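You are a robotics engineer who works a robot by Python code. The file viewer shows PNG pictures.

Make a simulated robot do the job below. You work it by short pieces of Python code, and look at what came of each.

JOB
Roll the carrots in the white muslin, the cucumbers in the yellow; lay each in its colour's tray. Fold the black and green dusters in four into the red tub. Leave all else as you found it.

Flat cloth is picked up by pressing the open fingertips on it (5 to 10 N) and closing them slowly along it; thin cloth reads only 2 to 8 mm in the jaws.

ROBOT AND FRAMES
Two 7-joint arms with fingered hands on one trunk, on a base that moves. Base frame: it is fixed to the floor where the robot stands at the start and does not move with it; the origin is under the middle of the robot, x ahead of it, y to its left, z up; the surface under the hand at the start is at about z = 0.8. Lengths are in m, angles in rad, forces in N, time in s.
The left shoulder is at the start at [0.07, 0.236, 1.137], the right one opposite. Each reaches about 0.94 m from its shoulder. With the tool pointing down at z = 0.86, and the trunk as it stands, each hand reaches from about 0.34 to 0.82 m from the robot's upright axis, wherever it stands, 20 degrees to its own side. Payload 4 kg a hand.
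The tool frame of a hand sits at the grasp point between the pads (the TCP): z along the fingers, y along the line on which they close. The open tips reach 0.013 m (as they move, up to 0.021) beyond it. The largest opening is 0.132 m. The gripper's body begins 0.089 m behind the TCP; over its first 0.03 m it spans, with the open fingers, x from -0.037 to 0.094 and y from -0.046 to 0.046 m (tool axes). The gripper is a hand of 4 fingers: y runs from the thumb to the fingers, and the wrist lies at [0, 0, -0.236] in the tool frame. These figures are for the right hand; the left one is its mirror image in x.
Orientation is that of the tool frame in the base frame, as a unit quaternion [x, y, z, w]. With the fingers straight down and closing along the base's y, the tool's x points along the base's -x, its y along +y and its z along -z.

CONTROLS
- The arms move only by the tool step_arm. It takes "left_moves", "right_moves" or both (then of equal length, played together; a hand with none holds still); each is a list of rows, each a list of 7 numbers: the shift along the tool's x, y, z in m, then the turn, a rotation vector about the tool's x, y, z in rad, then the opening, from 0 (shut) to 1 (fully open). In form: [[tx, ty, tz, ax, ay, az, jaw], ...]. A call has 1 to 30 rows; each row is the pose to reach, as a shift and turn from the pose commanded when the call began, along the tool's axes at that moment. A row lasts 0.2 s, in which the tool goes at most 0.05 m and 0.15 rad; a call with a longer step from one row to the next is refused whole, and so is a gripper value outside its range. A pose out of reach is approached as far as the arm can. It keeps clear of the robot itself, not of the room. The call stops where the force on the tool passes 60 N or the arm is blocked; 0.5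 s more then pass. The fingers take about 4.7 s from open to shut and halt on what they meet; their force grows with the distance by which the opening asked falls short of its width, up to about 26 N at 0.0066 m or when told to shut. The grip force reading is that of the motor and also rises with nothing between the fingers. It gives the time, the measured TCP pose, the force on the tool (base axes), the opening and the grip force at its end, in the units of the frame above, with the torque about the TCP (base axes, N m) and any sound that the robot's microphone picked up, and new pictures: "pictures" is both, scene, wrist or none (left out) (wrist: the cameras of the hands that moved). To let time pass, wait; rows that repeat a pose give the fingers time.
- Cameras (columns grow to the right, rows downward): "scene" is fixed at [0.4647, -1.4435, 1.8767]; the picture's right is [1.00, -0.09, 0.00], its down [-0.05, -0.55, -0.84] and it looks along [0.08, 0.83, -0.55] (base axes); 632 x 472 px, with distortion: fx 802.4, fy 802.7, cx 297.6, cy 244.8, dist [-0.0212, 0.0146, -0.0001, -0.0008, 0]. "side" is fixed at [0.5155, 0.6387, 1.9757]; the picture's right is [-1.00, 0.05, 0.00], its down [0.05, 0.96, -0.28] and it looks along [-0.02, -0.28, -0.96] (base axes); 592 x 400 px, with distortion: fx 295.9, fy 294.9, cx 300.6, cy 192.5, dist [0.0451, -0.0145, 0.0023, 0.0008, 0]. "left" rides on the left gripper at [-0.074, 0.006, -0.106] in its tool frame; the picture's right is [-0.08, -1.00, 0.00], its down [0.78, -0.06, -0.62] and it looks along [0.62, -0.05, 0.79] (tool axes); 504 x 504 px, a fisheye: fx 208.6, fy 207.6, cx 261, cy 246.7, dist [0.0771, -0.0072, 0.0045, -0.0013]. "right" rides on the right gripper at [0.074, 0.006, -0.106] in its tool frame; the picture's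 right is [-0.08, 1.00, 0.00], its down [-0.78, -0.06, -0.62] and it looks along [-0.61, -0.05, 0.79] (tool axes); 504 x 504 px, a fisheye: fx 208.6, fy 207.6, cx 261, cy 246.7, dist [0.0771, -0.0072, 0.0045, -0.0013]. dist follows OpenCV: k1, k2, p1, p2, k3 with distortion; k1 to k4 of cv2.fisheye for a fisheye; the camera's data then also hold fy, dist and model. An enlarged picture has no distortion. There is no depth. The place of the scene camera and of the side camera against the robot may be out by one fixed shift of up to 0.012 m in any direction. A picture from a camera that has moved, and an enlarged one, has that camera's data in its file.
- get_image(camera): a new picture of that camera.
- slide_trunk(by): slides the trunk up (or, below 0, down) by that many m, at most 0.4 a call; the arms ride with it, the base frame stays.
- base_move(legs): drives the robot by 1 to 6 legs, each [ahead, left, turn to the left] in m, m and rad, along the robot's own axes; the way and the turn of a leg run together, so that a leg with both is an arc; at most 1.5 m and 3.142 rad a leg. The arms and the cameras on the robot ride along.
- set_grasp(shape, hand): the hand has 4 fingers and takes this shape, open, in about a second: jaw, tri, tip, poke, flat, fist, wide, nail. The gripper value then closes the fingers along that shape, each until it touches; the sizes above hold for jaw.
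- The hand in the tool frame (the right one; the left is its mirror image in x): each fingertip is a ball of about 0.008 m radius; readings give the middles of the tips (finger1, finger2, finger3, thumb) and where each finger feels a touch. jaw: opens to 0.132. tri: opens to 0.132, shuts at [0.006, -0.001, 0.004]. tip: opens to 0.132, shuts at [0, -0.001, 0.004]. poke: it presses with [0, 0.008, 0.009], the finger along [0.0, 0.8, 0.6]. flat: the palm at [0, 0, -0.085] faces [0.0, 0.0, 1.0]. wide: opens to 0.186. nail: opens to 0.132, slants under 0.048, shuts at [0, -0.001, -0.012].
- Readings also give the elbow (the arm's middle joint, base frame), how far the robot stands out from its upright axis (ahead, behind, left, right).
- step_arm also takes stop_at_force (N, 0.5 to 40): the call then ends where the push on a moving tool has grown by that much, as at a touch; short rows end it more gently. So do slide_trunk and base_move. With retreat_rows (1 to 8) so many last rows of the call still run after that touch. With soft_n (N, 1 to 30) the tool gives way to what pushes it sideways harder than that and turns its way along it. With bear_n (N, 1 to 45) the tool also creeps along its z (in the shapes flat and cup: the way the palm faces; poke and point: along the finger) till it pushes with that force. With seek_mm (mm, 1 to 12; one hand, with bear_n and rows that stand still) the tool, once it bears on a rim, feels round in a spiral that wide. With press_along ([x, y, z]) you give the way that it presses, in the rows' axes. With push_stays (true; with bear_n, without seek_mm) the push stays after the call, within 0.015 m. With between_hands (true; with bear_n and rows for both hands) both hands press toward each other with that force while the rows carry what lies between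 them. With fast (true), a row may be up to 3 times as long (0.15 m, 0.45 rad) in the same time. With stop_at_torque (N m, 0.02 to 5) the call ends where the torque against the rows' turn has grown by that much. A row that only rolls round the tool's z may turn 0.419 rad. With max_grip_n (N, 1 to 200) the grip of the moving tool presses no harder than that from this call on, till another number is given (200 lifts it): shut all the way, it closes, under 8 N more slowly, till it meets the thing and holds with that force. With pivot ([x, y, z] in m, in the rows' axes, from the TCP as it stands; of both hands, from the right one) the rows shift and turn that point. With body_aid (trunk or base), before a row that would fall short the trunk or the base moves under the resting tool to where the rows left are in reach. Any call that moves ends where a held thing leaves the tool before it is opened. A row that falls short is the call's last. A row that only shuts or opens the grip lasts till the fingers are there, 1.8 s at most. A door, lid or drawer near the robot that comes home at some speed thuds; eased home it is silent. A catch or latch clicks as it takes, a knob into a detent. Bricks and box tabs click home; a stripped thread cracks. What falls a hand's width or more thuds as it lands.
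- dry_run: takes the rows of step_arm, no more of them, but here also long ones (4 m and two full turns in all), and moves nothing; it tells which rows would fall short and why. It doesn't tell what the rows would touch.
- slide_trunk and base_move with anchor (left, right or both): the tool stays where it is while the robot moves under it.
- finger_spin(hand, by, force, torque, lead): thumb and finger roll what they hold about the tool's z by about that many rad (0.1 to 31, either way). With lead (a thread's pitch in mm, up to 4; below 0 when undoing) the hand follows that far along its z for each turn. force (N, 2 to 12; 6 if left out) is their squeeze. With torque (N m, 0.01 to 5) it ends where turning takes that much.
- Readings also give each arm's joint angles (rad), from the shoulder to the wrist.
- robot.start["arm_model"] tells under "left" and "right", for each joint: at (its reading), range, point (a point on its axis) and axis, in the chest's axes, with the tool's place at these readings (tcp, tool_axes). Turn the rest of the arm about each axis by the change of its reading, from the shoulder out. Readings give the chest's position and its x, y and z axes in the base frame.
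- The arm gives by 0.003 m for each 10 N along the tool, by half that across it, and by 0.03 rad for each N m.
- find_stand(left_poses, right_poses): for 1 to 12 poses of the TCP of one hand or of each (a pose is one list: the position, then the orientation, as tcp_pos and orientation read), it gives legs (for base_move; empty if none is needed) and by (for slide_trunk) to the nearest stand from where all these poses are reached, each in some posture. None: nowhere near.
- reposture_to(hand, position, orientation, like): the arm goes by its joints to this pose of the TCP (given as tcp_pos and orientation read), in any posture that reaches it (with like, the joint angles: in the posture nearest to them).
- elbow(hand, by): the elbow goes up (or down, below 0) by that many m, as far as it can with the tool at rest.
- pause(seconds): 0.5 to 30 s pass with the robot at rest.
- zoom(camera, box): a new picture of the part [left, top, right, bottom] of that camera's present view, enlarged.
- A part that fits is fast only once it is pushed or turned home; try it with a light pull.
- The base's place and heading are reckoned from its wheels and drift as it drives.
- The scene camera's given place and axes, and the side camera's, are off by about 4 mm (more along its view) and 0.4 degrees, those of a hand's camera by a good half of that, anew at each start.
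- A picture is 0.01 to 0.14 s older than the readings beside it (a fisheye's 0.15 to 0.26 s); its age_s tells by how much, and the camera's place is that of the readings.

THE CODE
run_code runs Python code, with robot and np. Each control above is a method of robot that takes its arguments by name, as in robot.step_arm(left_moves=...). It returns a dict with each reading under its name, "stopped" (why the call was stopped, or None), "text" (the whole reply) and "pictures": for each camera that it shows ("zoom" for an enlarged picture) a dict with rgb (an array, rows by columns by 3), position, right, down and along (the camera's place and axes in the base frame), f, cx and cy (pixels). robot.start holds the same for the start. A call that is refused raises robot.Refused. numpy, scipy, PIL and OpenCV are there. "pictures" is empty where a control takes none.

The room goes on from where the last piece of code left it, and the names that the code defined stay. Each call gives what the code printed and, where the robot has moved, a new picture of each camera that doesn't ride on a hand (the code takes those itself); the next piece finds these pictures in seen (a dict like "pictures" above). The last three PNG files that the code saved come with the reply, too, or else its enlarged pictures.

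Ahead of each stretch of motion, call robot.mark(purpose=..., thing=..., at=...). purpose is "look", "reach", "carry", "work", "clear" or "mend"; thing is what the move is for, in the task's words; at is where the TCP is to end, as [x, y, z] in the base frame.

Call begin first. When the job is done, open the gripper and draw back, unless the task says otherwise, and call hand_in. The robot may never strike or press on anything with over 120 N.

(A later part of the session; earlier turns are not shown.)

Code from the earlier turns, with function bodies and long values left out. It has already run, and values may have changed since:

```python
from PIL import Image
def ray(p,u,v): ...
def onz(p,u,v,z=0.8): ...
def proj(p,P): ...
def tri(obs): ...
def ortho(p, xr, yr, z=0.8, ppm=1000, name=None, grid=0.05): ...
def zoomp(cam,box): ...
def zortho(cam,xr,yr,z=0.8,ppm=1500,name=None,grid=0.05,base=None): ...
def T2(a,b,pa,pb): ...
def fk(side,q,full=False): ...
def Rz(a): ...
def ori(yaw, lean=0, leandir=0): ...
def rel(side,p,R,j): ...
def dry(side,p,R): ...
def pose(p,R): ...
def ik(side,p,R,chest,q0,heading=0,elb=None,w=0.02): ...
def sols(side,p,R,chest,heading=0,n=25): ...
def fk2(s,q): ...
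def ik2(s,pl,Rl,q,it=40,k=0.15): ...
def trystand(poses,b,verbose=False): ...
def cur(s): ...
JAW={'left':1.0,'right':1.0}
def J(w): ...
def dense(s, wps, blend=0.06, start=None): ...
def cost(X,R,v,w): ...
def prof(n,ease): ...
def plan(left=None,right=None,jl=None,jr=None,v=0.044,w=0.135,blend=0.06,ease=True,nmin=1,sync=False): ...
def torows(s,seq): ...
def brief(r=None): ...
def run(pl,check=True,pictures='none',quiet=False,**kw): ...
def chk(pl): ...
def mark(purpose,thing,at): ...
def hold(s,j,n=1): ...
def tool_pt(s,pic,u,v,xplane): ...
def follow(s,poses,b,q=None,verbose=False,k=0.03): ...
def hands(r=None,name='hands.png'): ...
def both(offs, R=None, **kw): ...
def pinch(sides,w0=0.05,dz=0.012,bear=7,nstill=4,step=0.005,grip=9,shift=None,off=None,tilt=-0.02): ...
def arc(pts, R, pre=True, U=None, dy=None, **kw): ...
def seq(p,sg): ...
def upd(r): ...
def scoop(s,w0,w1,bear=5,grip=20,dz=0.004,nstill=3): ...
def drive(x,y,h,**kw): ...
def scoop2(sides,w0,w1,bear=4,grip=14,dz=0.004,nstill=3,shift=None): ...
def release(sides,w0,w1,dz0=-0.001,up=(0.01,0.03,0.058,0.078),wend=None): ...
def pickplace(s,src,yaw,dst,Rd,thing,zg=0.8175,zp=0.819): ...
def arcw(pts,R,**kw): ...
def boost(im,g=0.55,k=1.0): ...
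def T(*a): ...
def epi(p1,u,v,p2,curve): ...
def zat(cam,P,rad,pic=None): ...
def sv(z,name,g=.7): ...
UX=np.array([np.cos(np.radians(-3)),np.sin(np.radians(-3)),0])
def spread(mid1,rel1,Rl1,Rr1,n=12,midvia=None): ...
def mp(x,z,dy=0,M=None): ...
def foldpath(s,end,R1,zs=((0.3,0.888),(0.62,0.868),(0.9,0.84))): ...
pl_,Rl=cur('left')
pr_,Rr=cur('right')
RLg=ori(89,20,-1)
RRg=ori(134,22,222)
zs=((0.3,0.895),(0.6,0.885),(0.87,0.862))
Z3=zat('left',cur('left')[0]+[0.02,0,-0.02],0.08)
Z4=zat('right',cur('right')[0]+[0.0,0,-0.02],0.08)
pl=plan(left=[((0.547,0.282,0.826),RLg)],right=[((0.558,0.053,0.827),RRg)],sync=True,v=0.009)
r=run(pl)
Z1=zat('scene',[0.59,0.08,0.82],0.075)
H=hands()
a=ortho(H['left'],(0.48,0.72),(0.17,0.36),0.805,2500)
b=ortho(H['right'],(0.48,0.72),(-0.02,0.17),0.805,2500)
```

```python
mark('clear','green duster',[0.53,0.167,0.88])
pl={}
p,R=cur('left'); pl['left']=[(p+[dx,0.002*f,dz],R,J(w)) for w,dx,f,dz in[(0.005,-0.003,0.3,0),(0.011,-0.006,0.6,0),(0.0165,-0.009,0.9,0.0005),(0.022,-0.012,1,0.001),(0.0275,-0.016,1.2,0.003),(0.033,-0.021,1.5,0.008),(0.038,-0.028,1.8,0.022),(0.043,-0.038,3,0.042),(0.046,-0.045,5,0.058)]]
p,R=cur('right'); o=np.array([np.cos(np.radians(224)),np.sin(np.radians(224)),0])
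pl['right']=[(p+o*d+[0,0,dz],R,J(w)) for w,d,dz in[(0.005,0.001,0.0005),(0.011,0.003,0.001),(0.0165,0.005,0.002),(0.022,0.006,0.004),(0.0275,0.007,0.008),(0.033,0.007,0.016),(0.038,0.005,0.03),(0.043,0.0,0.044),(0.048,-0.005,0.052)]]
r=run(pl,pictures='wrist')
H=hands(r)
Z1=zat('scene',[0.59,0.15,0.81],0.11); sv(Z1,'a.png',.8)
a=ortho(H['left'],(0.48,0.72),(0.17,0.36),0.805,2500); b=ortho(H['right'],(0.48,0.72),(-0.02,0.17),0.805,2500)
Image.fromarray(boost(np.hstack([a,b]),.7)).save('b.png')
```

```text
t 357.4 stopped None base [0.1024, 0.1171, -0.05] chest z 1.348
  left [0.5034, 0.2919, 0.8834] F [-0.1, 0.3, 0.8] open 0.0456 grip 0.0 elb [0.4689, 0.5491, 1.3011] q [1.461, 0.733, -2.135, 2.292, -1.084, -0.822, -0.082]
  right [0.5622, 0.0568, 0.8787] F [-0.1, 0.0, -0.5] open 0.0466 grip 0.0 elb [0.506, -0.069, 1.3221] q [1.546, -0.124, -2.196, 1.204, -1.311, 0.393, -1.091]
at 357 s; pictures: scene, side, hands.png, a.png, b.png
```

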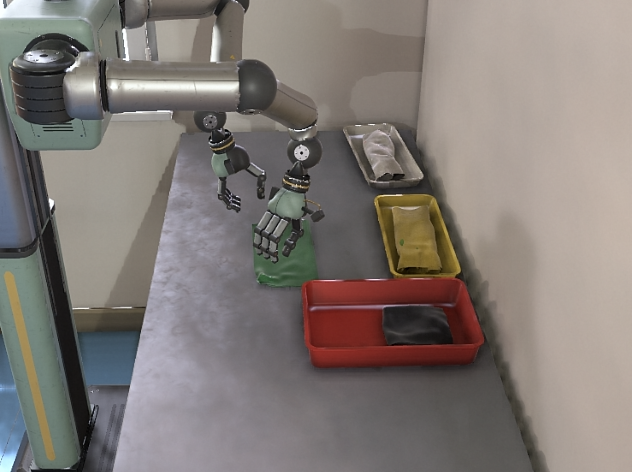

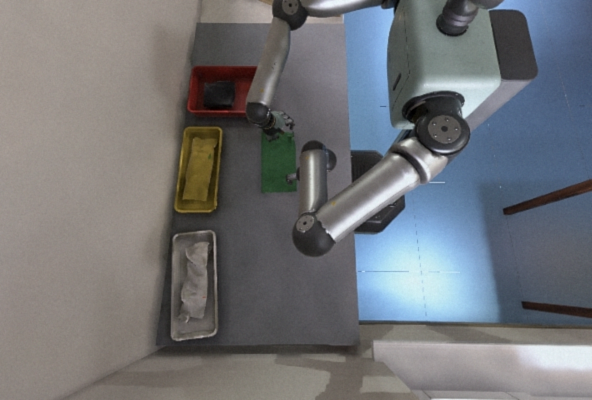

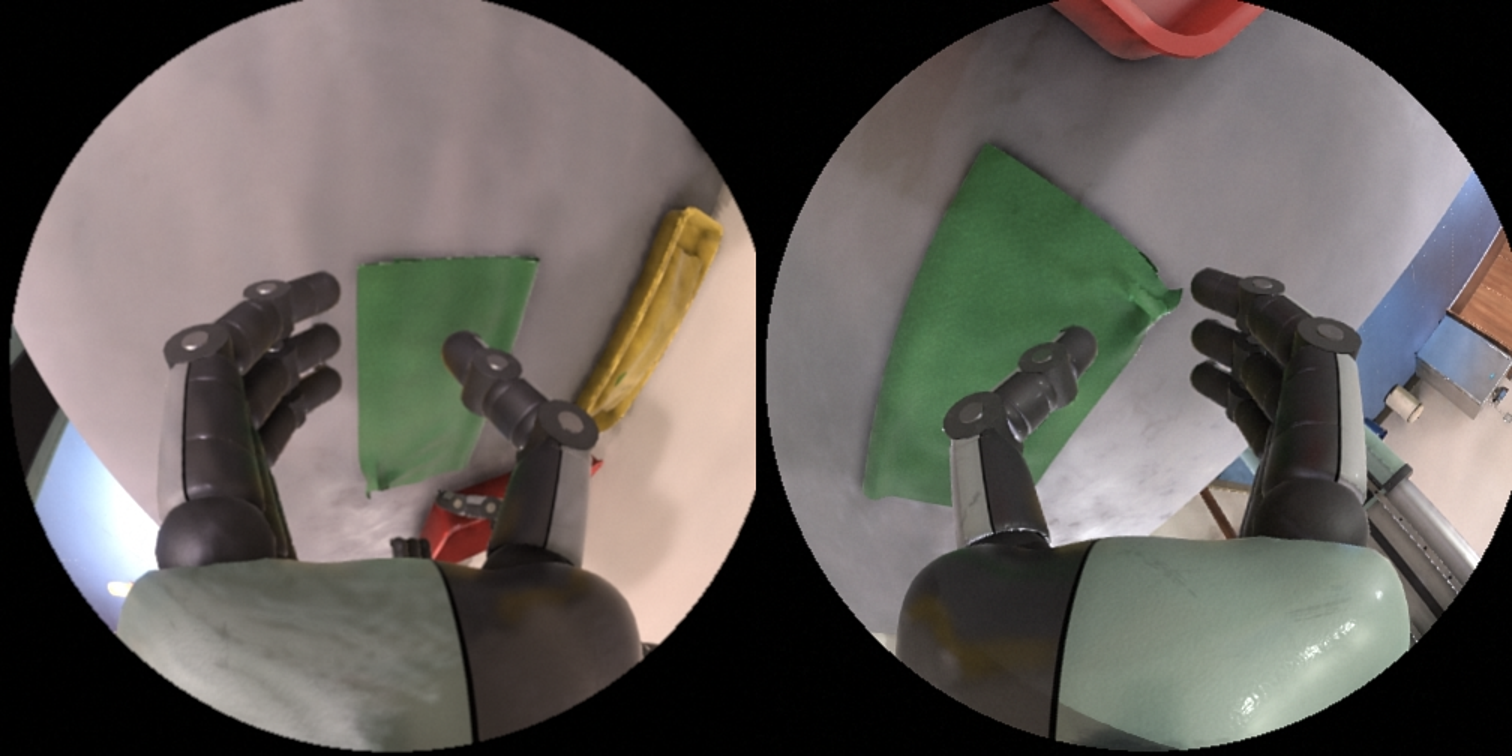

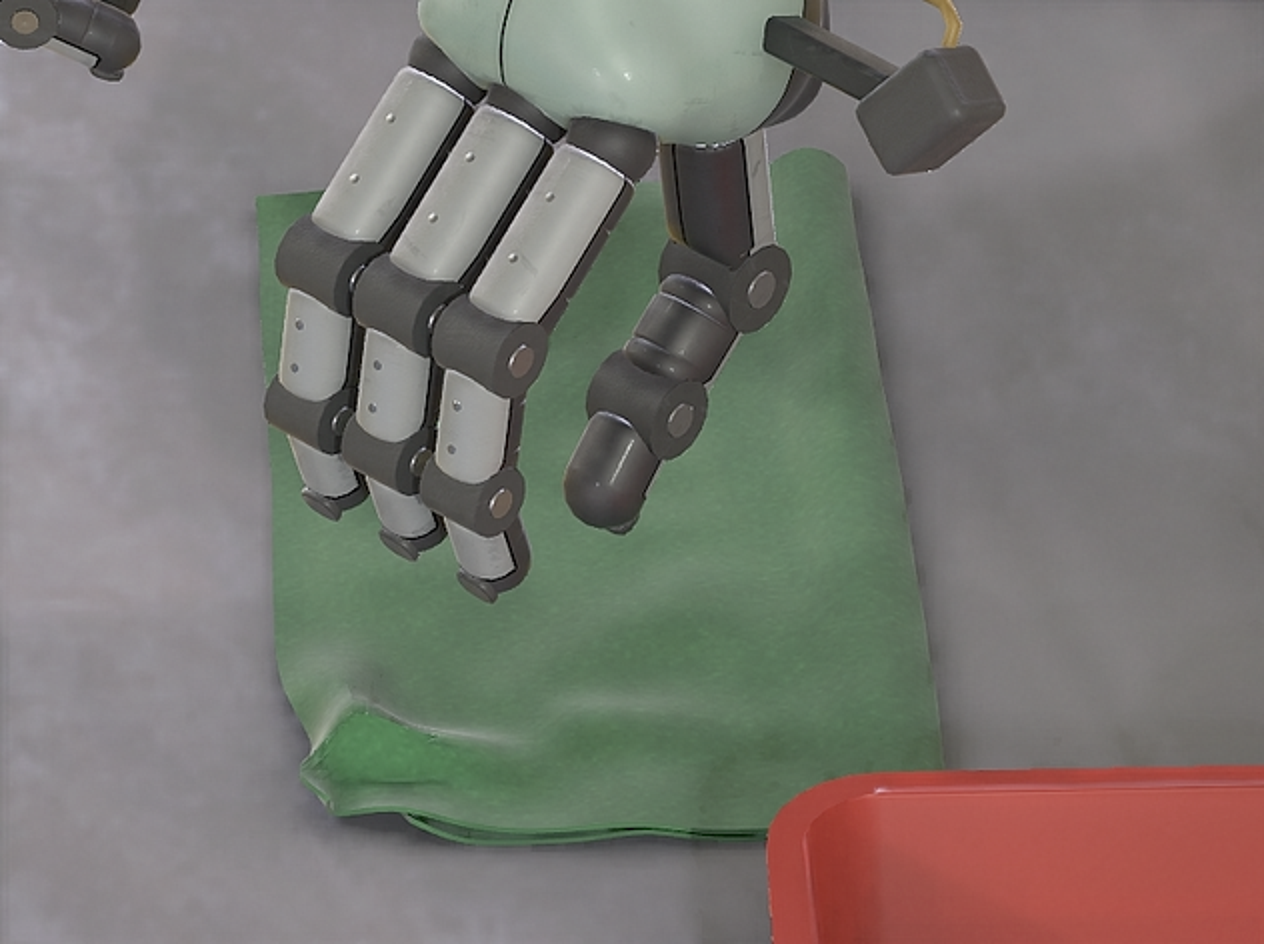

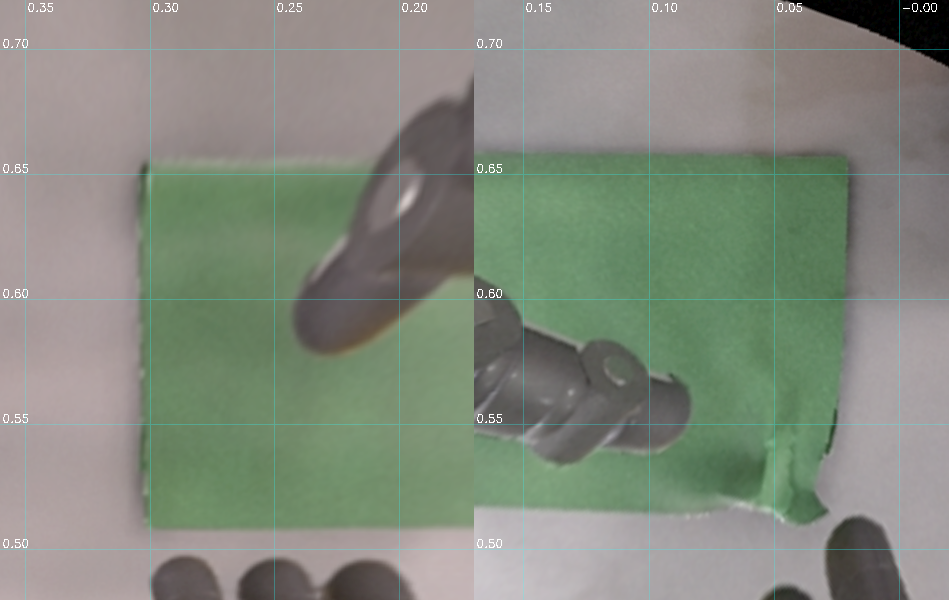

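```python
RP=ori(180)
tgt=(0.588,0.155,0.834)
b=(0.1024,0.117,1.345,-2.9)
for ln in(0,8,14):
    way=[(tgt,RP),((0.585,0.13,0.95),ori(172)),((0.60,-0.03,1.01),ori(125)),((0.635,-0.15,0.99),ori(86.5,ln,176.5)),((0.64,-0.15,0.92),ori(86.5,ln,176.5)),((0.745,-0.156,0.829),ori(86.5,ln,176.5))]
    print(ln,follow('right',way,b))
mark('reach','green duster: middle line',list(tgt))
j0=JAW['right']
pl=plan(right=[((0.582,0.135,0.875),ori(170,5,222)),(tgt,RP)],jr=lambda f:j0+(J(0.058)-j0)*min(1,f*1.5),blend=0.04); print(len(pl['right']))
r=run(pl,pictures='wrist')
PR=r['pictures']['right']; sv(PR,'a.png',.7)
ortho(PR,(0.46,0.70),(0.0,0.35),0.806,2500,'b.png')
```

```text
0 (np.float64(0.26952767702617364), np.float64(-0.07380438613356093))
8 (np.float64(-0.019878762398377967), np.float64(-0.07380438613356093))
14 (np.float64(-0.13351675309359762), np.float64(-0.07380438613356093))
8
t 359.5 stopped None base [0.1024, 0.1171, -0.05] chest z 1.348
  left [0.5031, 0.2916, 0.8833] F [-0.2, 0.5, 0.8] open 0.0462 grip 0.1 elb [0.4689, 0.5491, 1.3011] q [1.459, 0.733, -2.135, 2.29, -1.084, -0.822, -0.082]
  right [0.5875, 0.1553, 0.8347] F [-0.1, -0.1, 0.0] open 0.0565 grip 0.1 elb [0.504, -0.0659, 1.312] q [1.52, -0.136, -2.211, 1.33, -0.937, 0.086, -1.682]
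at 359 s; pictures: scene, side, a.png, b.png
```

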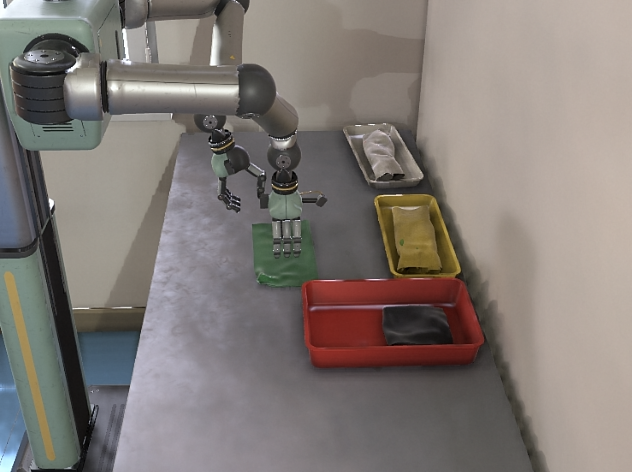

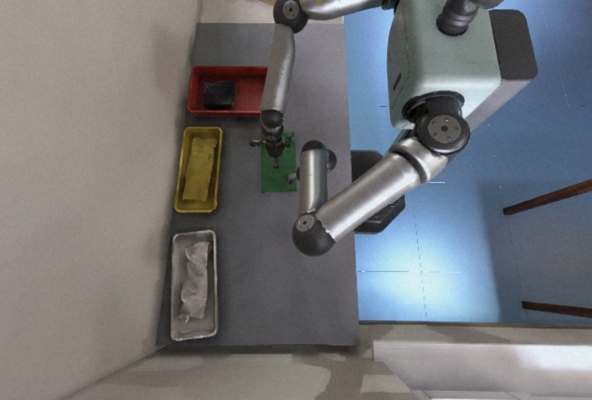

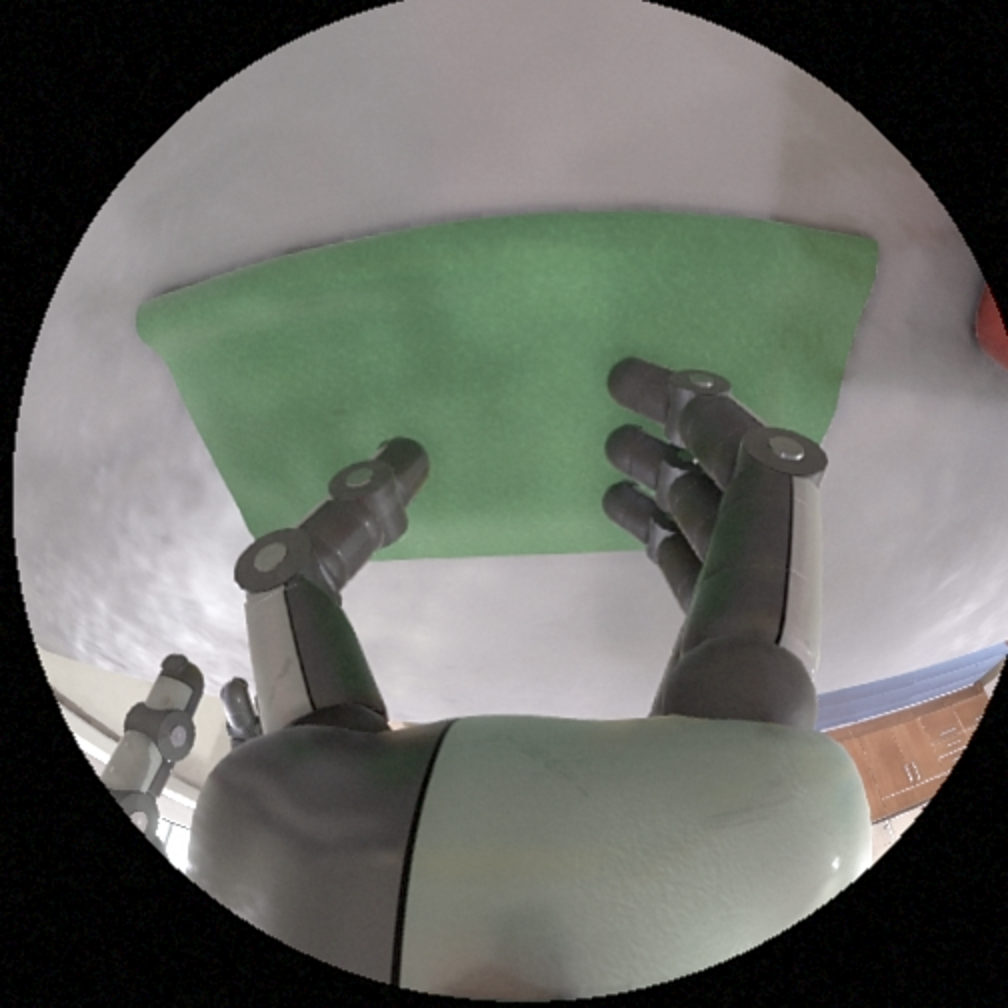

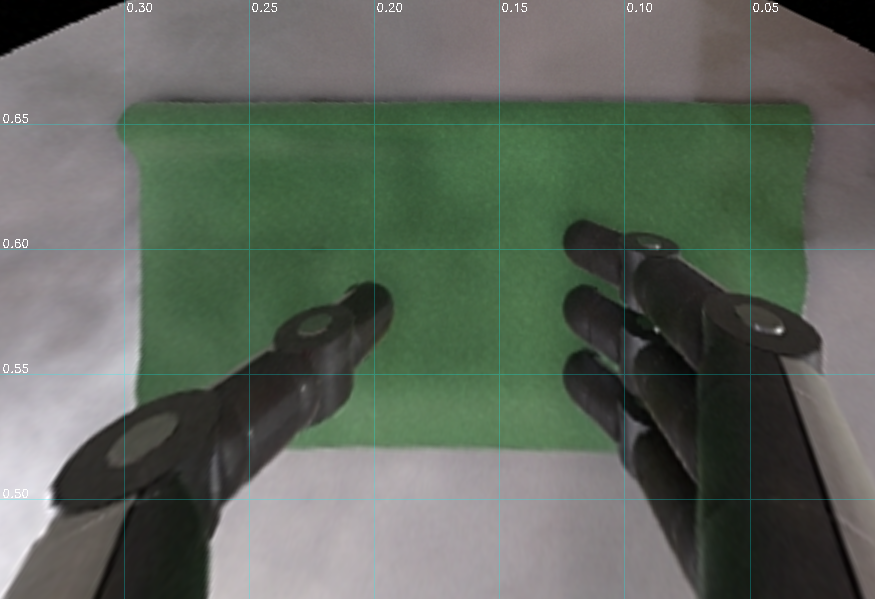

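```python
mark('work','green duster: pinch the middle line',[0.588,0.165,0.816])
r=pinch(['right'],w0=0.057,dz=0.015,bear=8,shift={'right':-0.012},off={'right':(0.0,0.001)})
PR=r['pictures']['right']; sv(PR,'a.png',.7)
Z2=zat('side',[0.58,0.165,0.81],0.12); sv(Z2,'b.png',.7)
Z1=zat('scene',[0.58,0.15,0.81],0.11); sv(Z1,'c.png',.8)
```

```text
t 363.6 stopped None base [0.1024, 0.1171, -0.05] chest z 1.3482
  left [0.5029, 0.2919, 0.8835] F [-0.1, 0.4, 0.7] open 0.0462 grip 0.1 elb [0.4689, 0.5491, 1.3011] q [1.461, 0.733, -2.135, 2.29, -1.084, -0.822, -0.084]
  right [0.5875, 0.165, 0.8153] F [0.0, -2.3, 8.3] open 0.0139 grip 8.7 elb [0.498, -0.0441, 1.296] q [1.471, -0.201, -2.239, 1.227, -0.944, 0.101, -1.698]
right [[0.023, 0.0117, 0.0029], [-0.0004, 0.0132, 0.0026], [-0.0238, 0.0121, 0.0033], [-0.0005, -0.0091, 0.0013]]
at 364 s; pictures: scene, side, a.png, b.png, c.png
```

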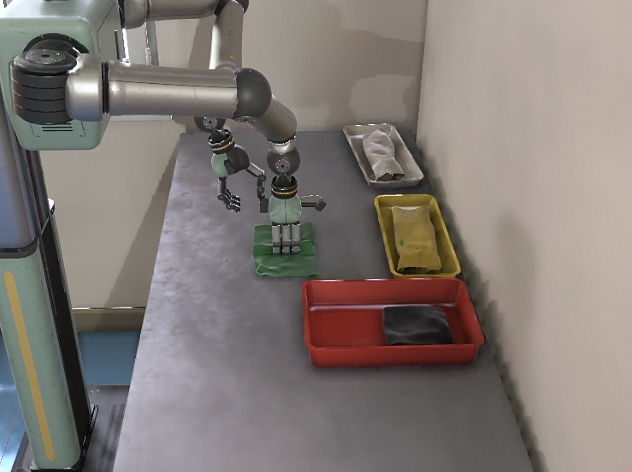

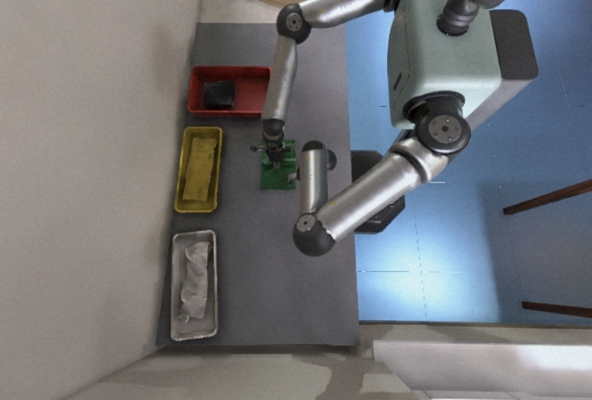

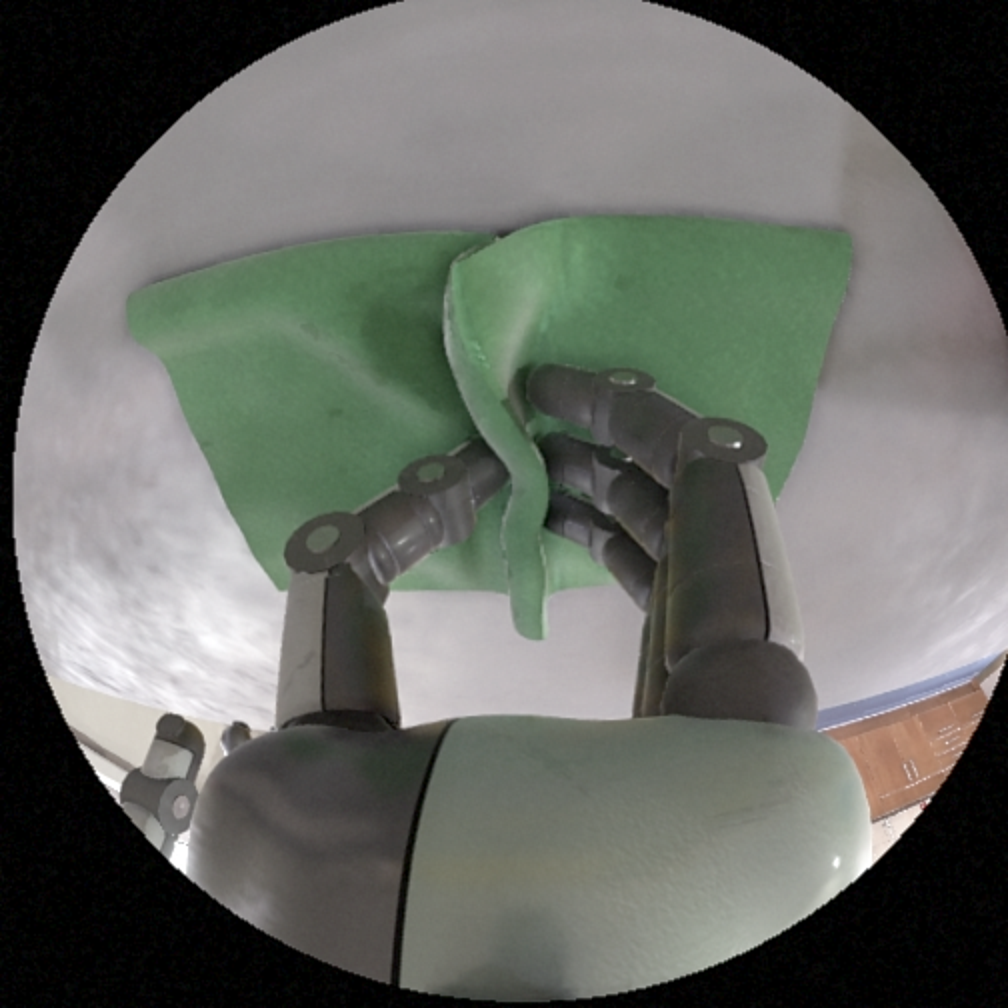

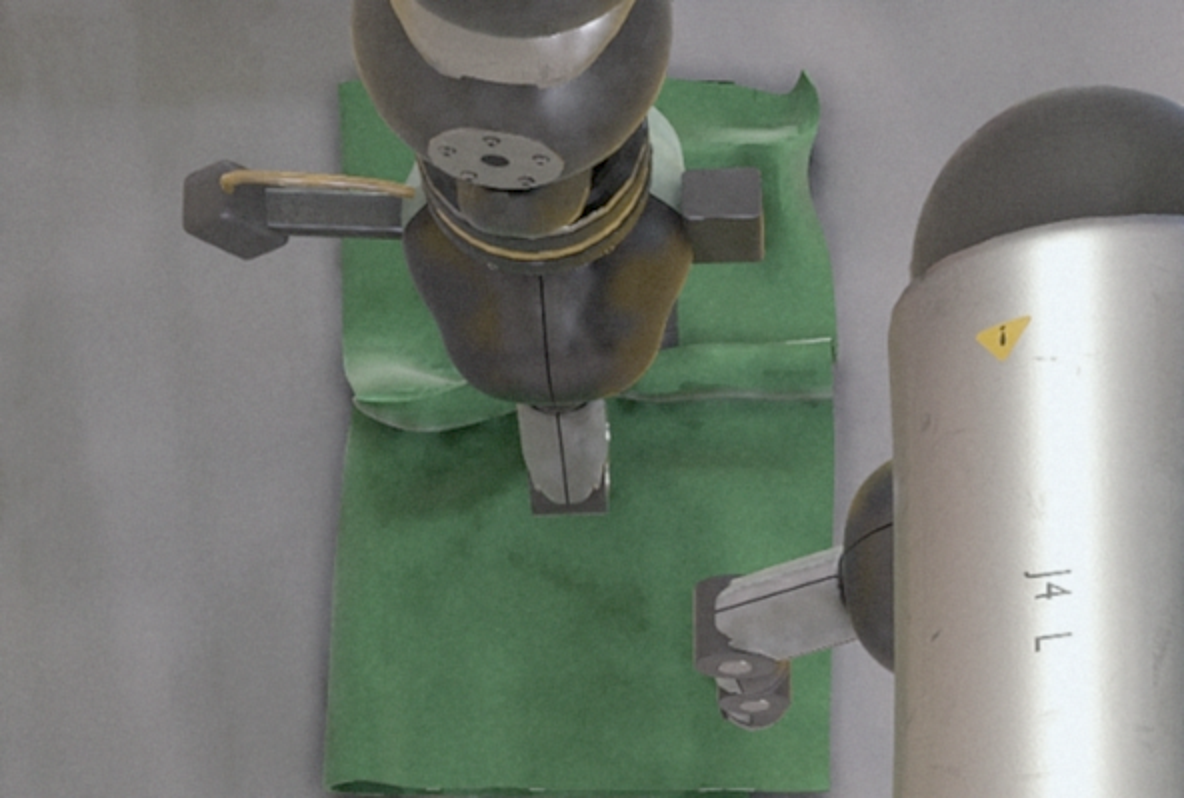

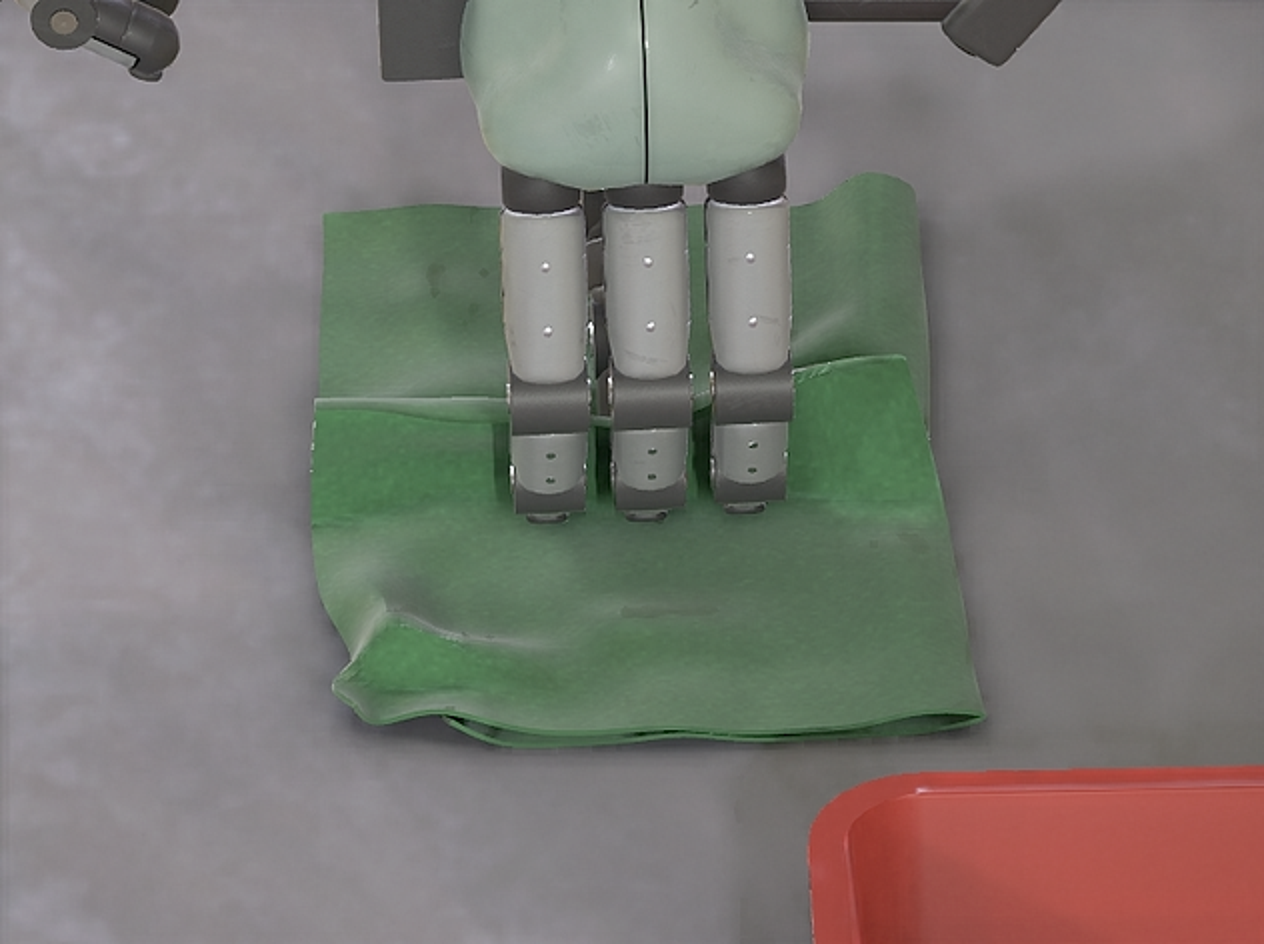

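```python
RT=ori(86.5,18,176.5)
mark('carry','green duster',[0.652,-0.15,0.985])
p,R0=cur('right')
way=[((0.588,0.155,0.93),ori(174)),((0.605,0.02,1.005),ori(128,7,176.5)),((0.652,-0.15,0.985),RT)]
pl=plan(right=way,v=0.032,w=0.12,blend=0.07)
pl['right']=[(p+[0,0,0.002],R0,0.0),(p+[0,0,0.004],R0,0.0)]+pl['right']; print(len(pl['right']))
r=run(pl,pictures='wrist')
PR=r['pictures']['right']; sv(PR,'a.png',.7)
Z1=zat('scene',[0.66,-0.15,0.90],0.13); sv(Z1,'c.png',.8)
ortho(PR,(0.55,0.98),(-0.32,0.0),0.862,2000,'b.png')
```

```text
20
t 368.1 stopped None base [0.1024, 0.1171, -0.05] chest z 1.3471
  left [0.5029, 0.2917, 0.8834] F [-0.2, 0.6, 0.7] open 0.0462 grip 0.1 elb [0.4689, 0.5491, 1.3011] q [1.463, 0.735, -2.135, 2.295, -1.087, -0.822, -0.08]
  right [0.6525, -0.1505, 0.9814] F [-0.3, -0.1, -0.4] open 0.0061 grip 8.6 elb [0.485, -0.2431, 1.39] q [1.756, 0.384, -2.217, 1.185, -1.333, 0.588, -0.845]
at 369 s; pictures: scene, side, a.png, c.png, b.png
```

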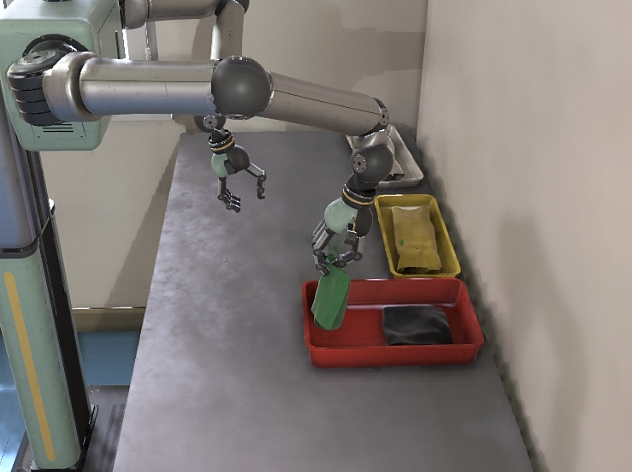

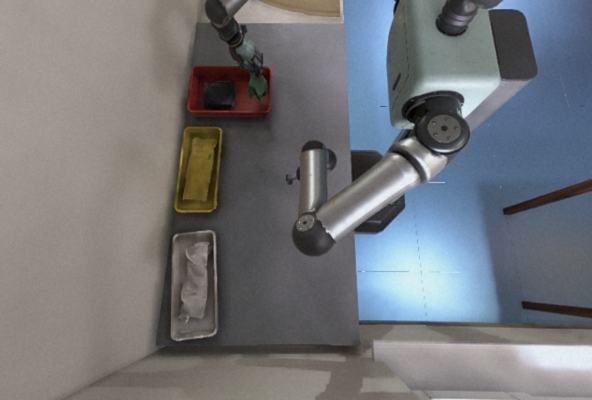

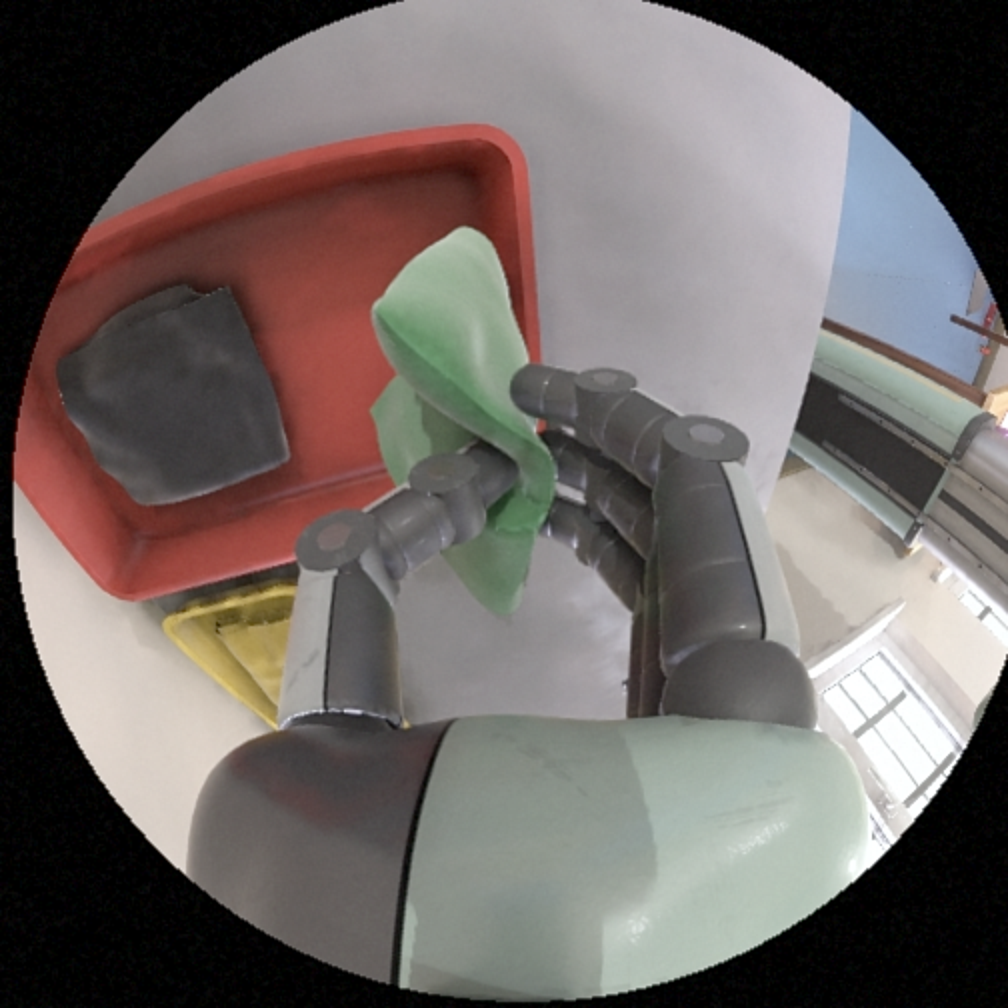

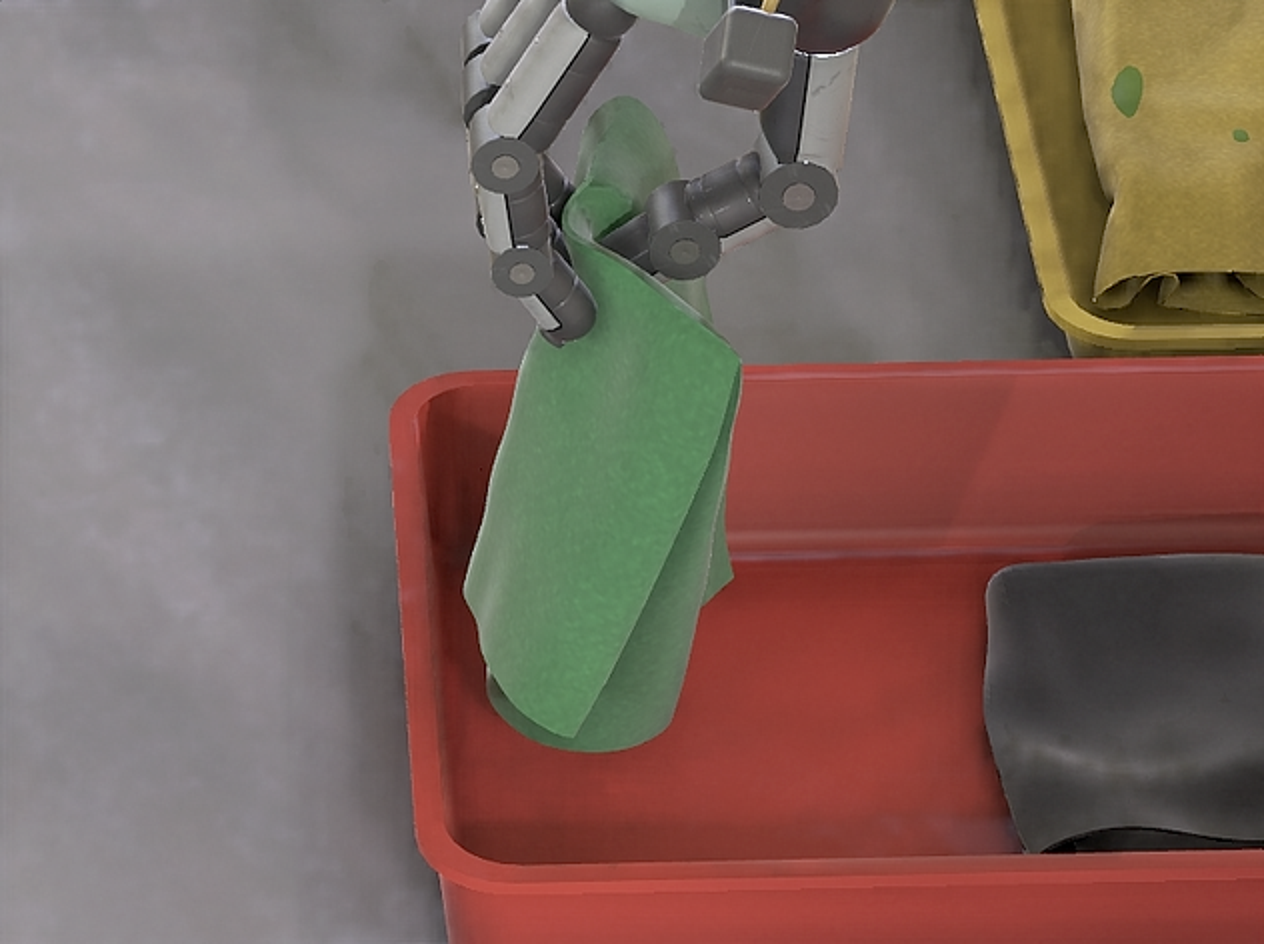

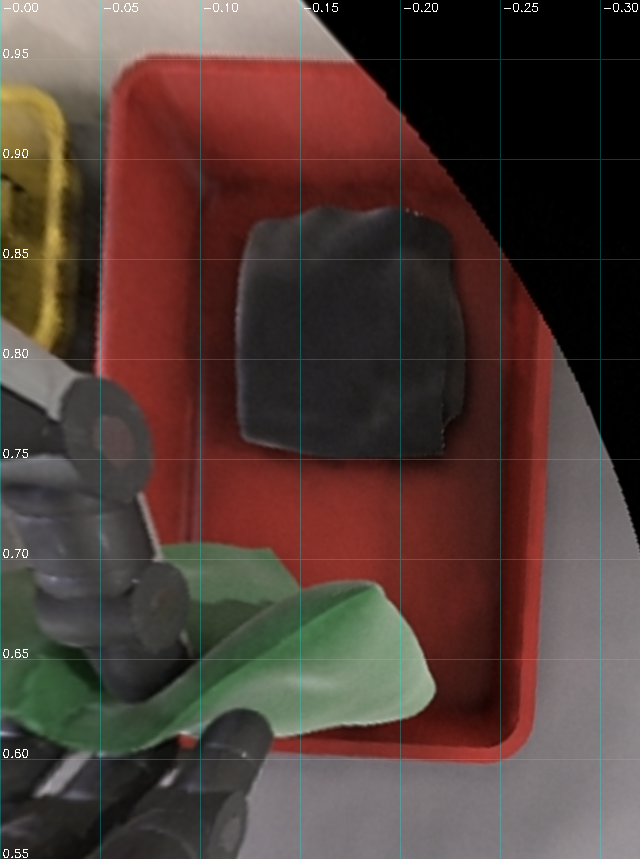

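```python
Z2=zat('side',[0.65,-0.15,0.91],0.10); sv(Z2,'a.png',.7)
Z1=zat('scene',[0.645,-0.17,0.91],0.085); sv(Z1,'b.png',.8)
Z4=zat('right',[0.655,-0.17,0.92],0.08); sv(Z4,'c.png',.8)
```

```text
at 370 s; pictures: a.png, b.png, c.png
```

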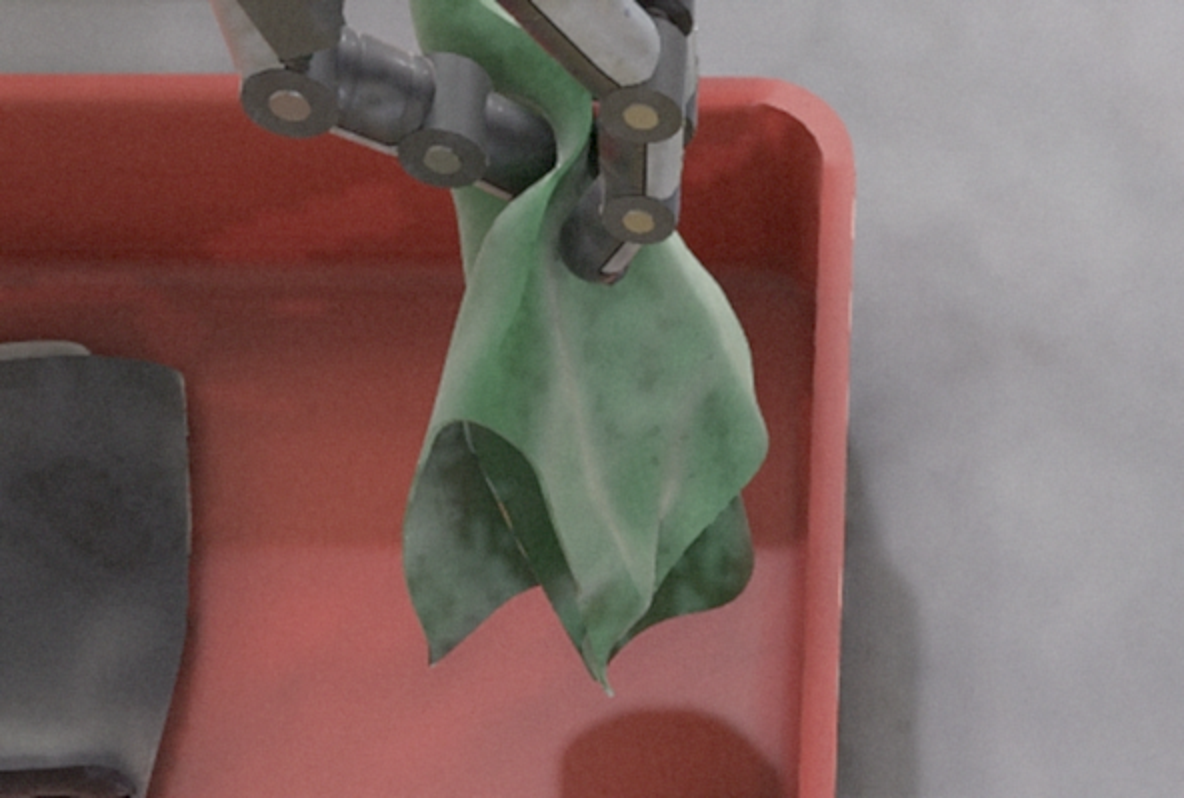

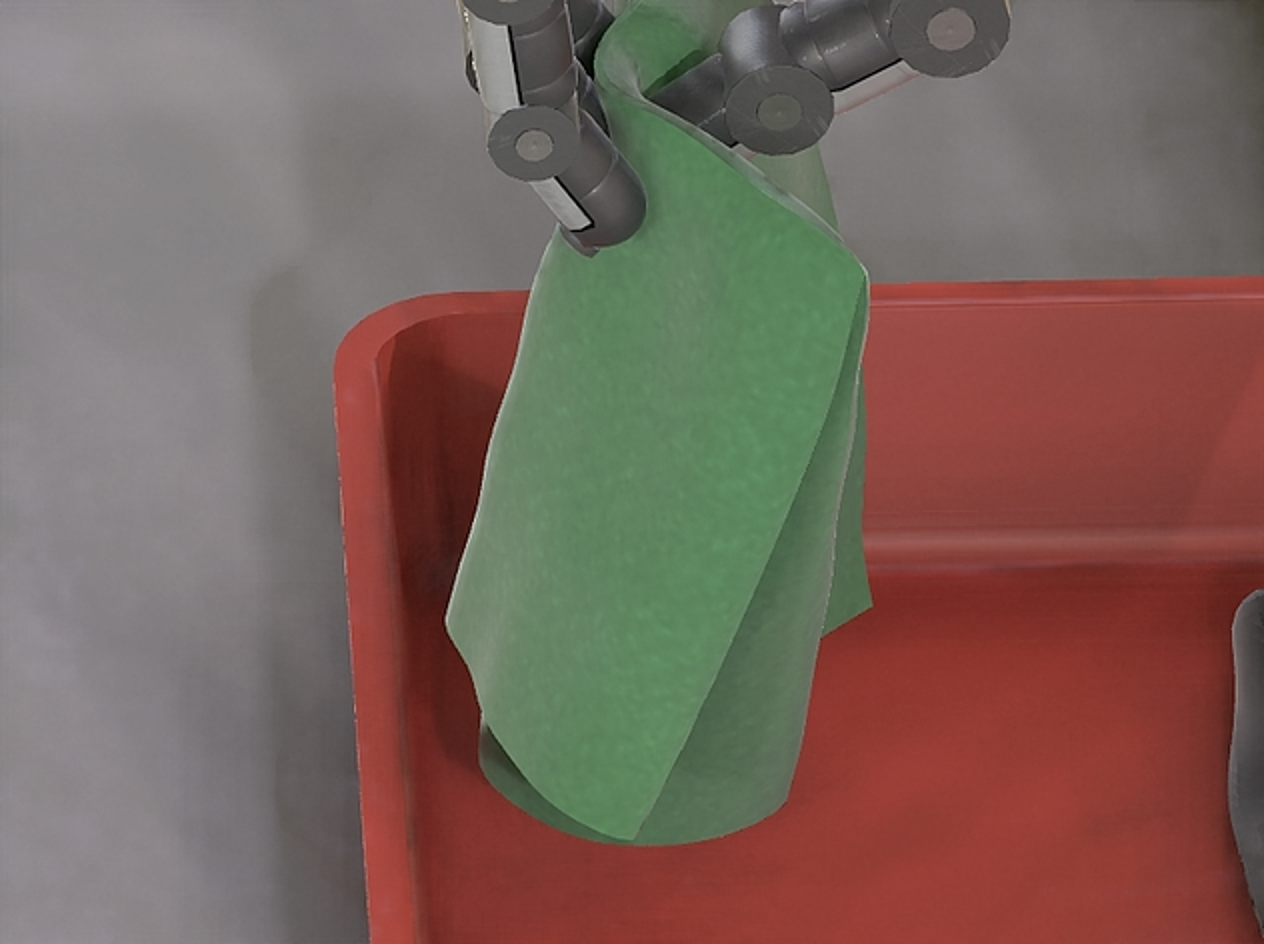

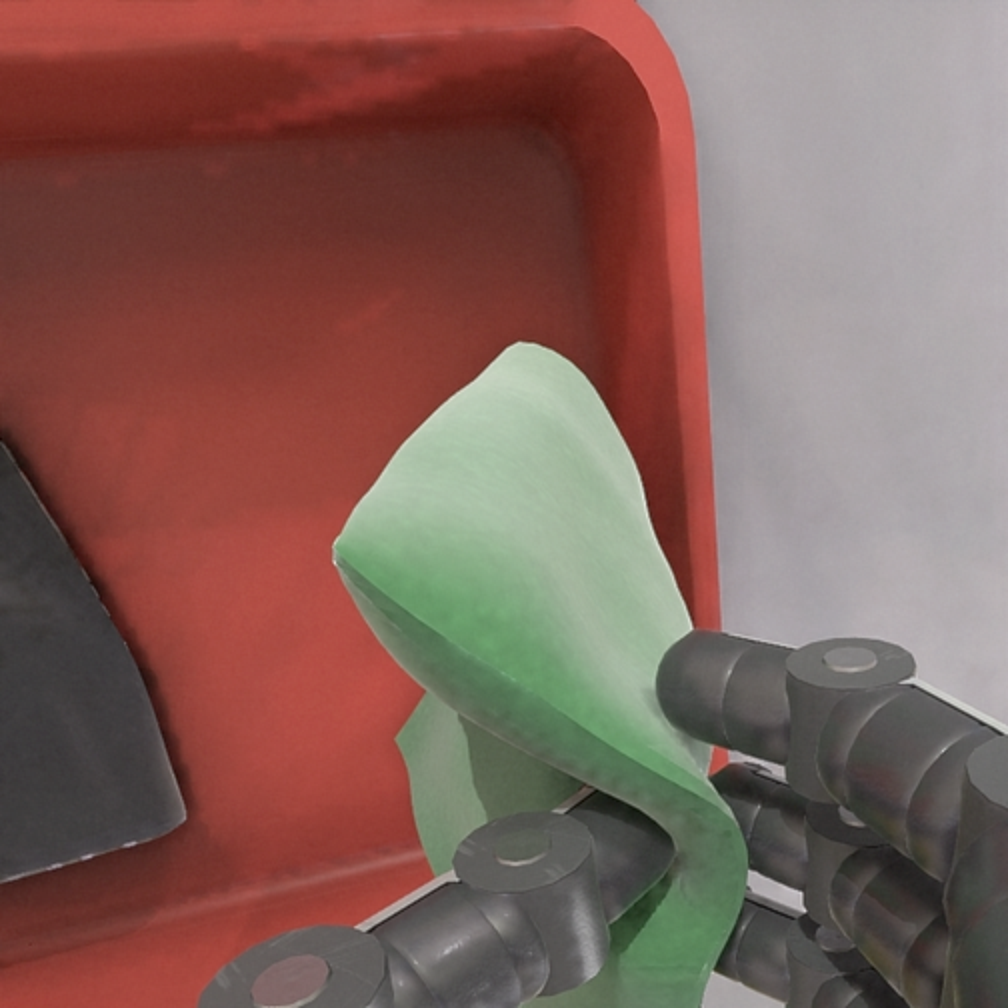

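```python
mark('work','green duster: comb it flat over the rim into the tub',[0.672,-0.152,0.882])
RT=ori(86.5,18,176.5)
way=[((0.61,-0.148,0.998),RT),((0.558,-0.146,0.985),RT),((0.556,-0.146,0.932),RT),((0.595,-0.148,0.903),RT),((0.635,-0.150,0.893),RT),((0.672,-0.152,0.882),ori(86.5,15,176.5))]
pl=plan(right=way,v=0.022,blend=0.025); print(len(pl['right']))
r=run(pl,pictures='wrist')
Z2=zat('side',[0.64,-0.15,0.86],0.10); sv(Z2,'a.png',.7)
Z1=zat('scene',[0.64,-0.16,0.86],0.085); sv(Z1,'b.png',.8)
PR=r['pictures']['right']; sv(PR,'c.png',.7)
```

```text
14
t 373.5 stopped None base [0.1024, 0.1171, -0.05] chest z 1.3476
  left [0.503, 0.2917, 0.8834] F [-0.1, 0.5, 0.8] open 0.0462 grip 0.0 elb [0.4689, 0.5491, 1.3011] q [1.461, 0.735, -2.135, 2.293, -1.086, -0.824, -0.082]
  right [0.6725, -0.1513, 0.8813] F [0.1, 0.2, -0.2] open 0.0061 grip 9.1 elb [0.4972, -0.2152, 1.3271] q [1.569, 0.291, -2.297, 0.981, -1.143, 0.564, -0.838]
at 374 s; pictures: scene, side, a.png, b.png, c.png
```

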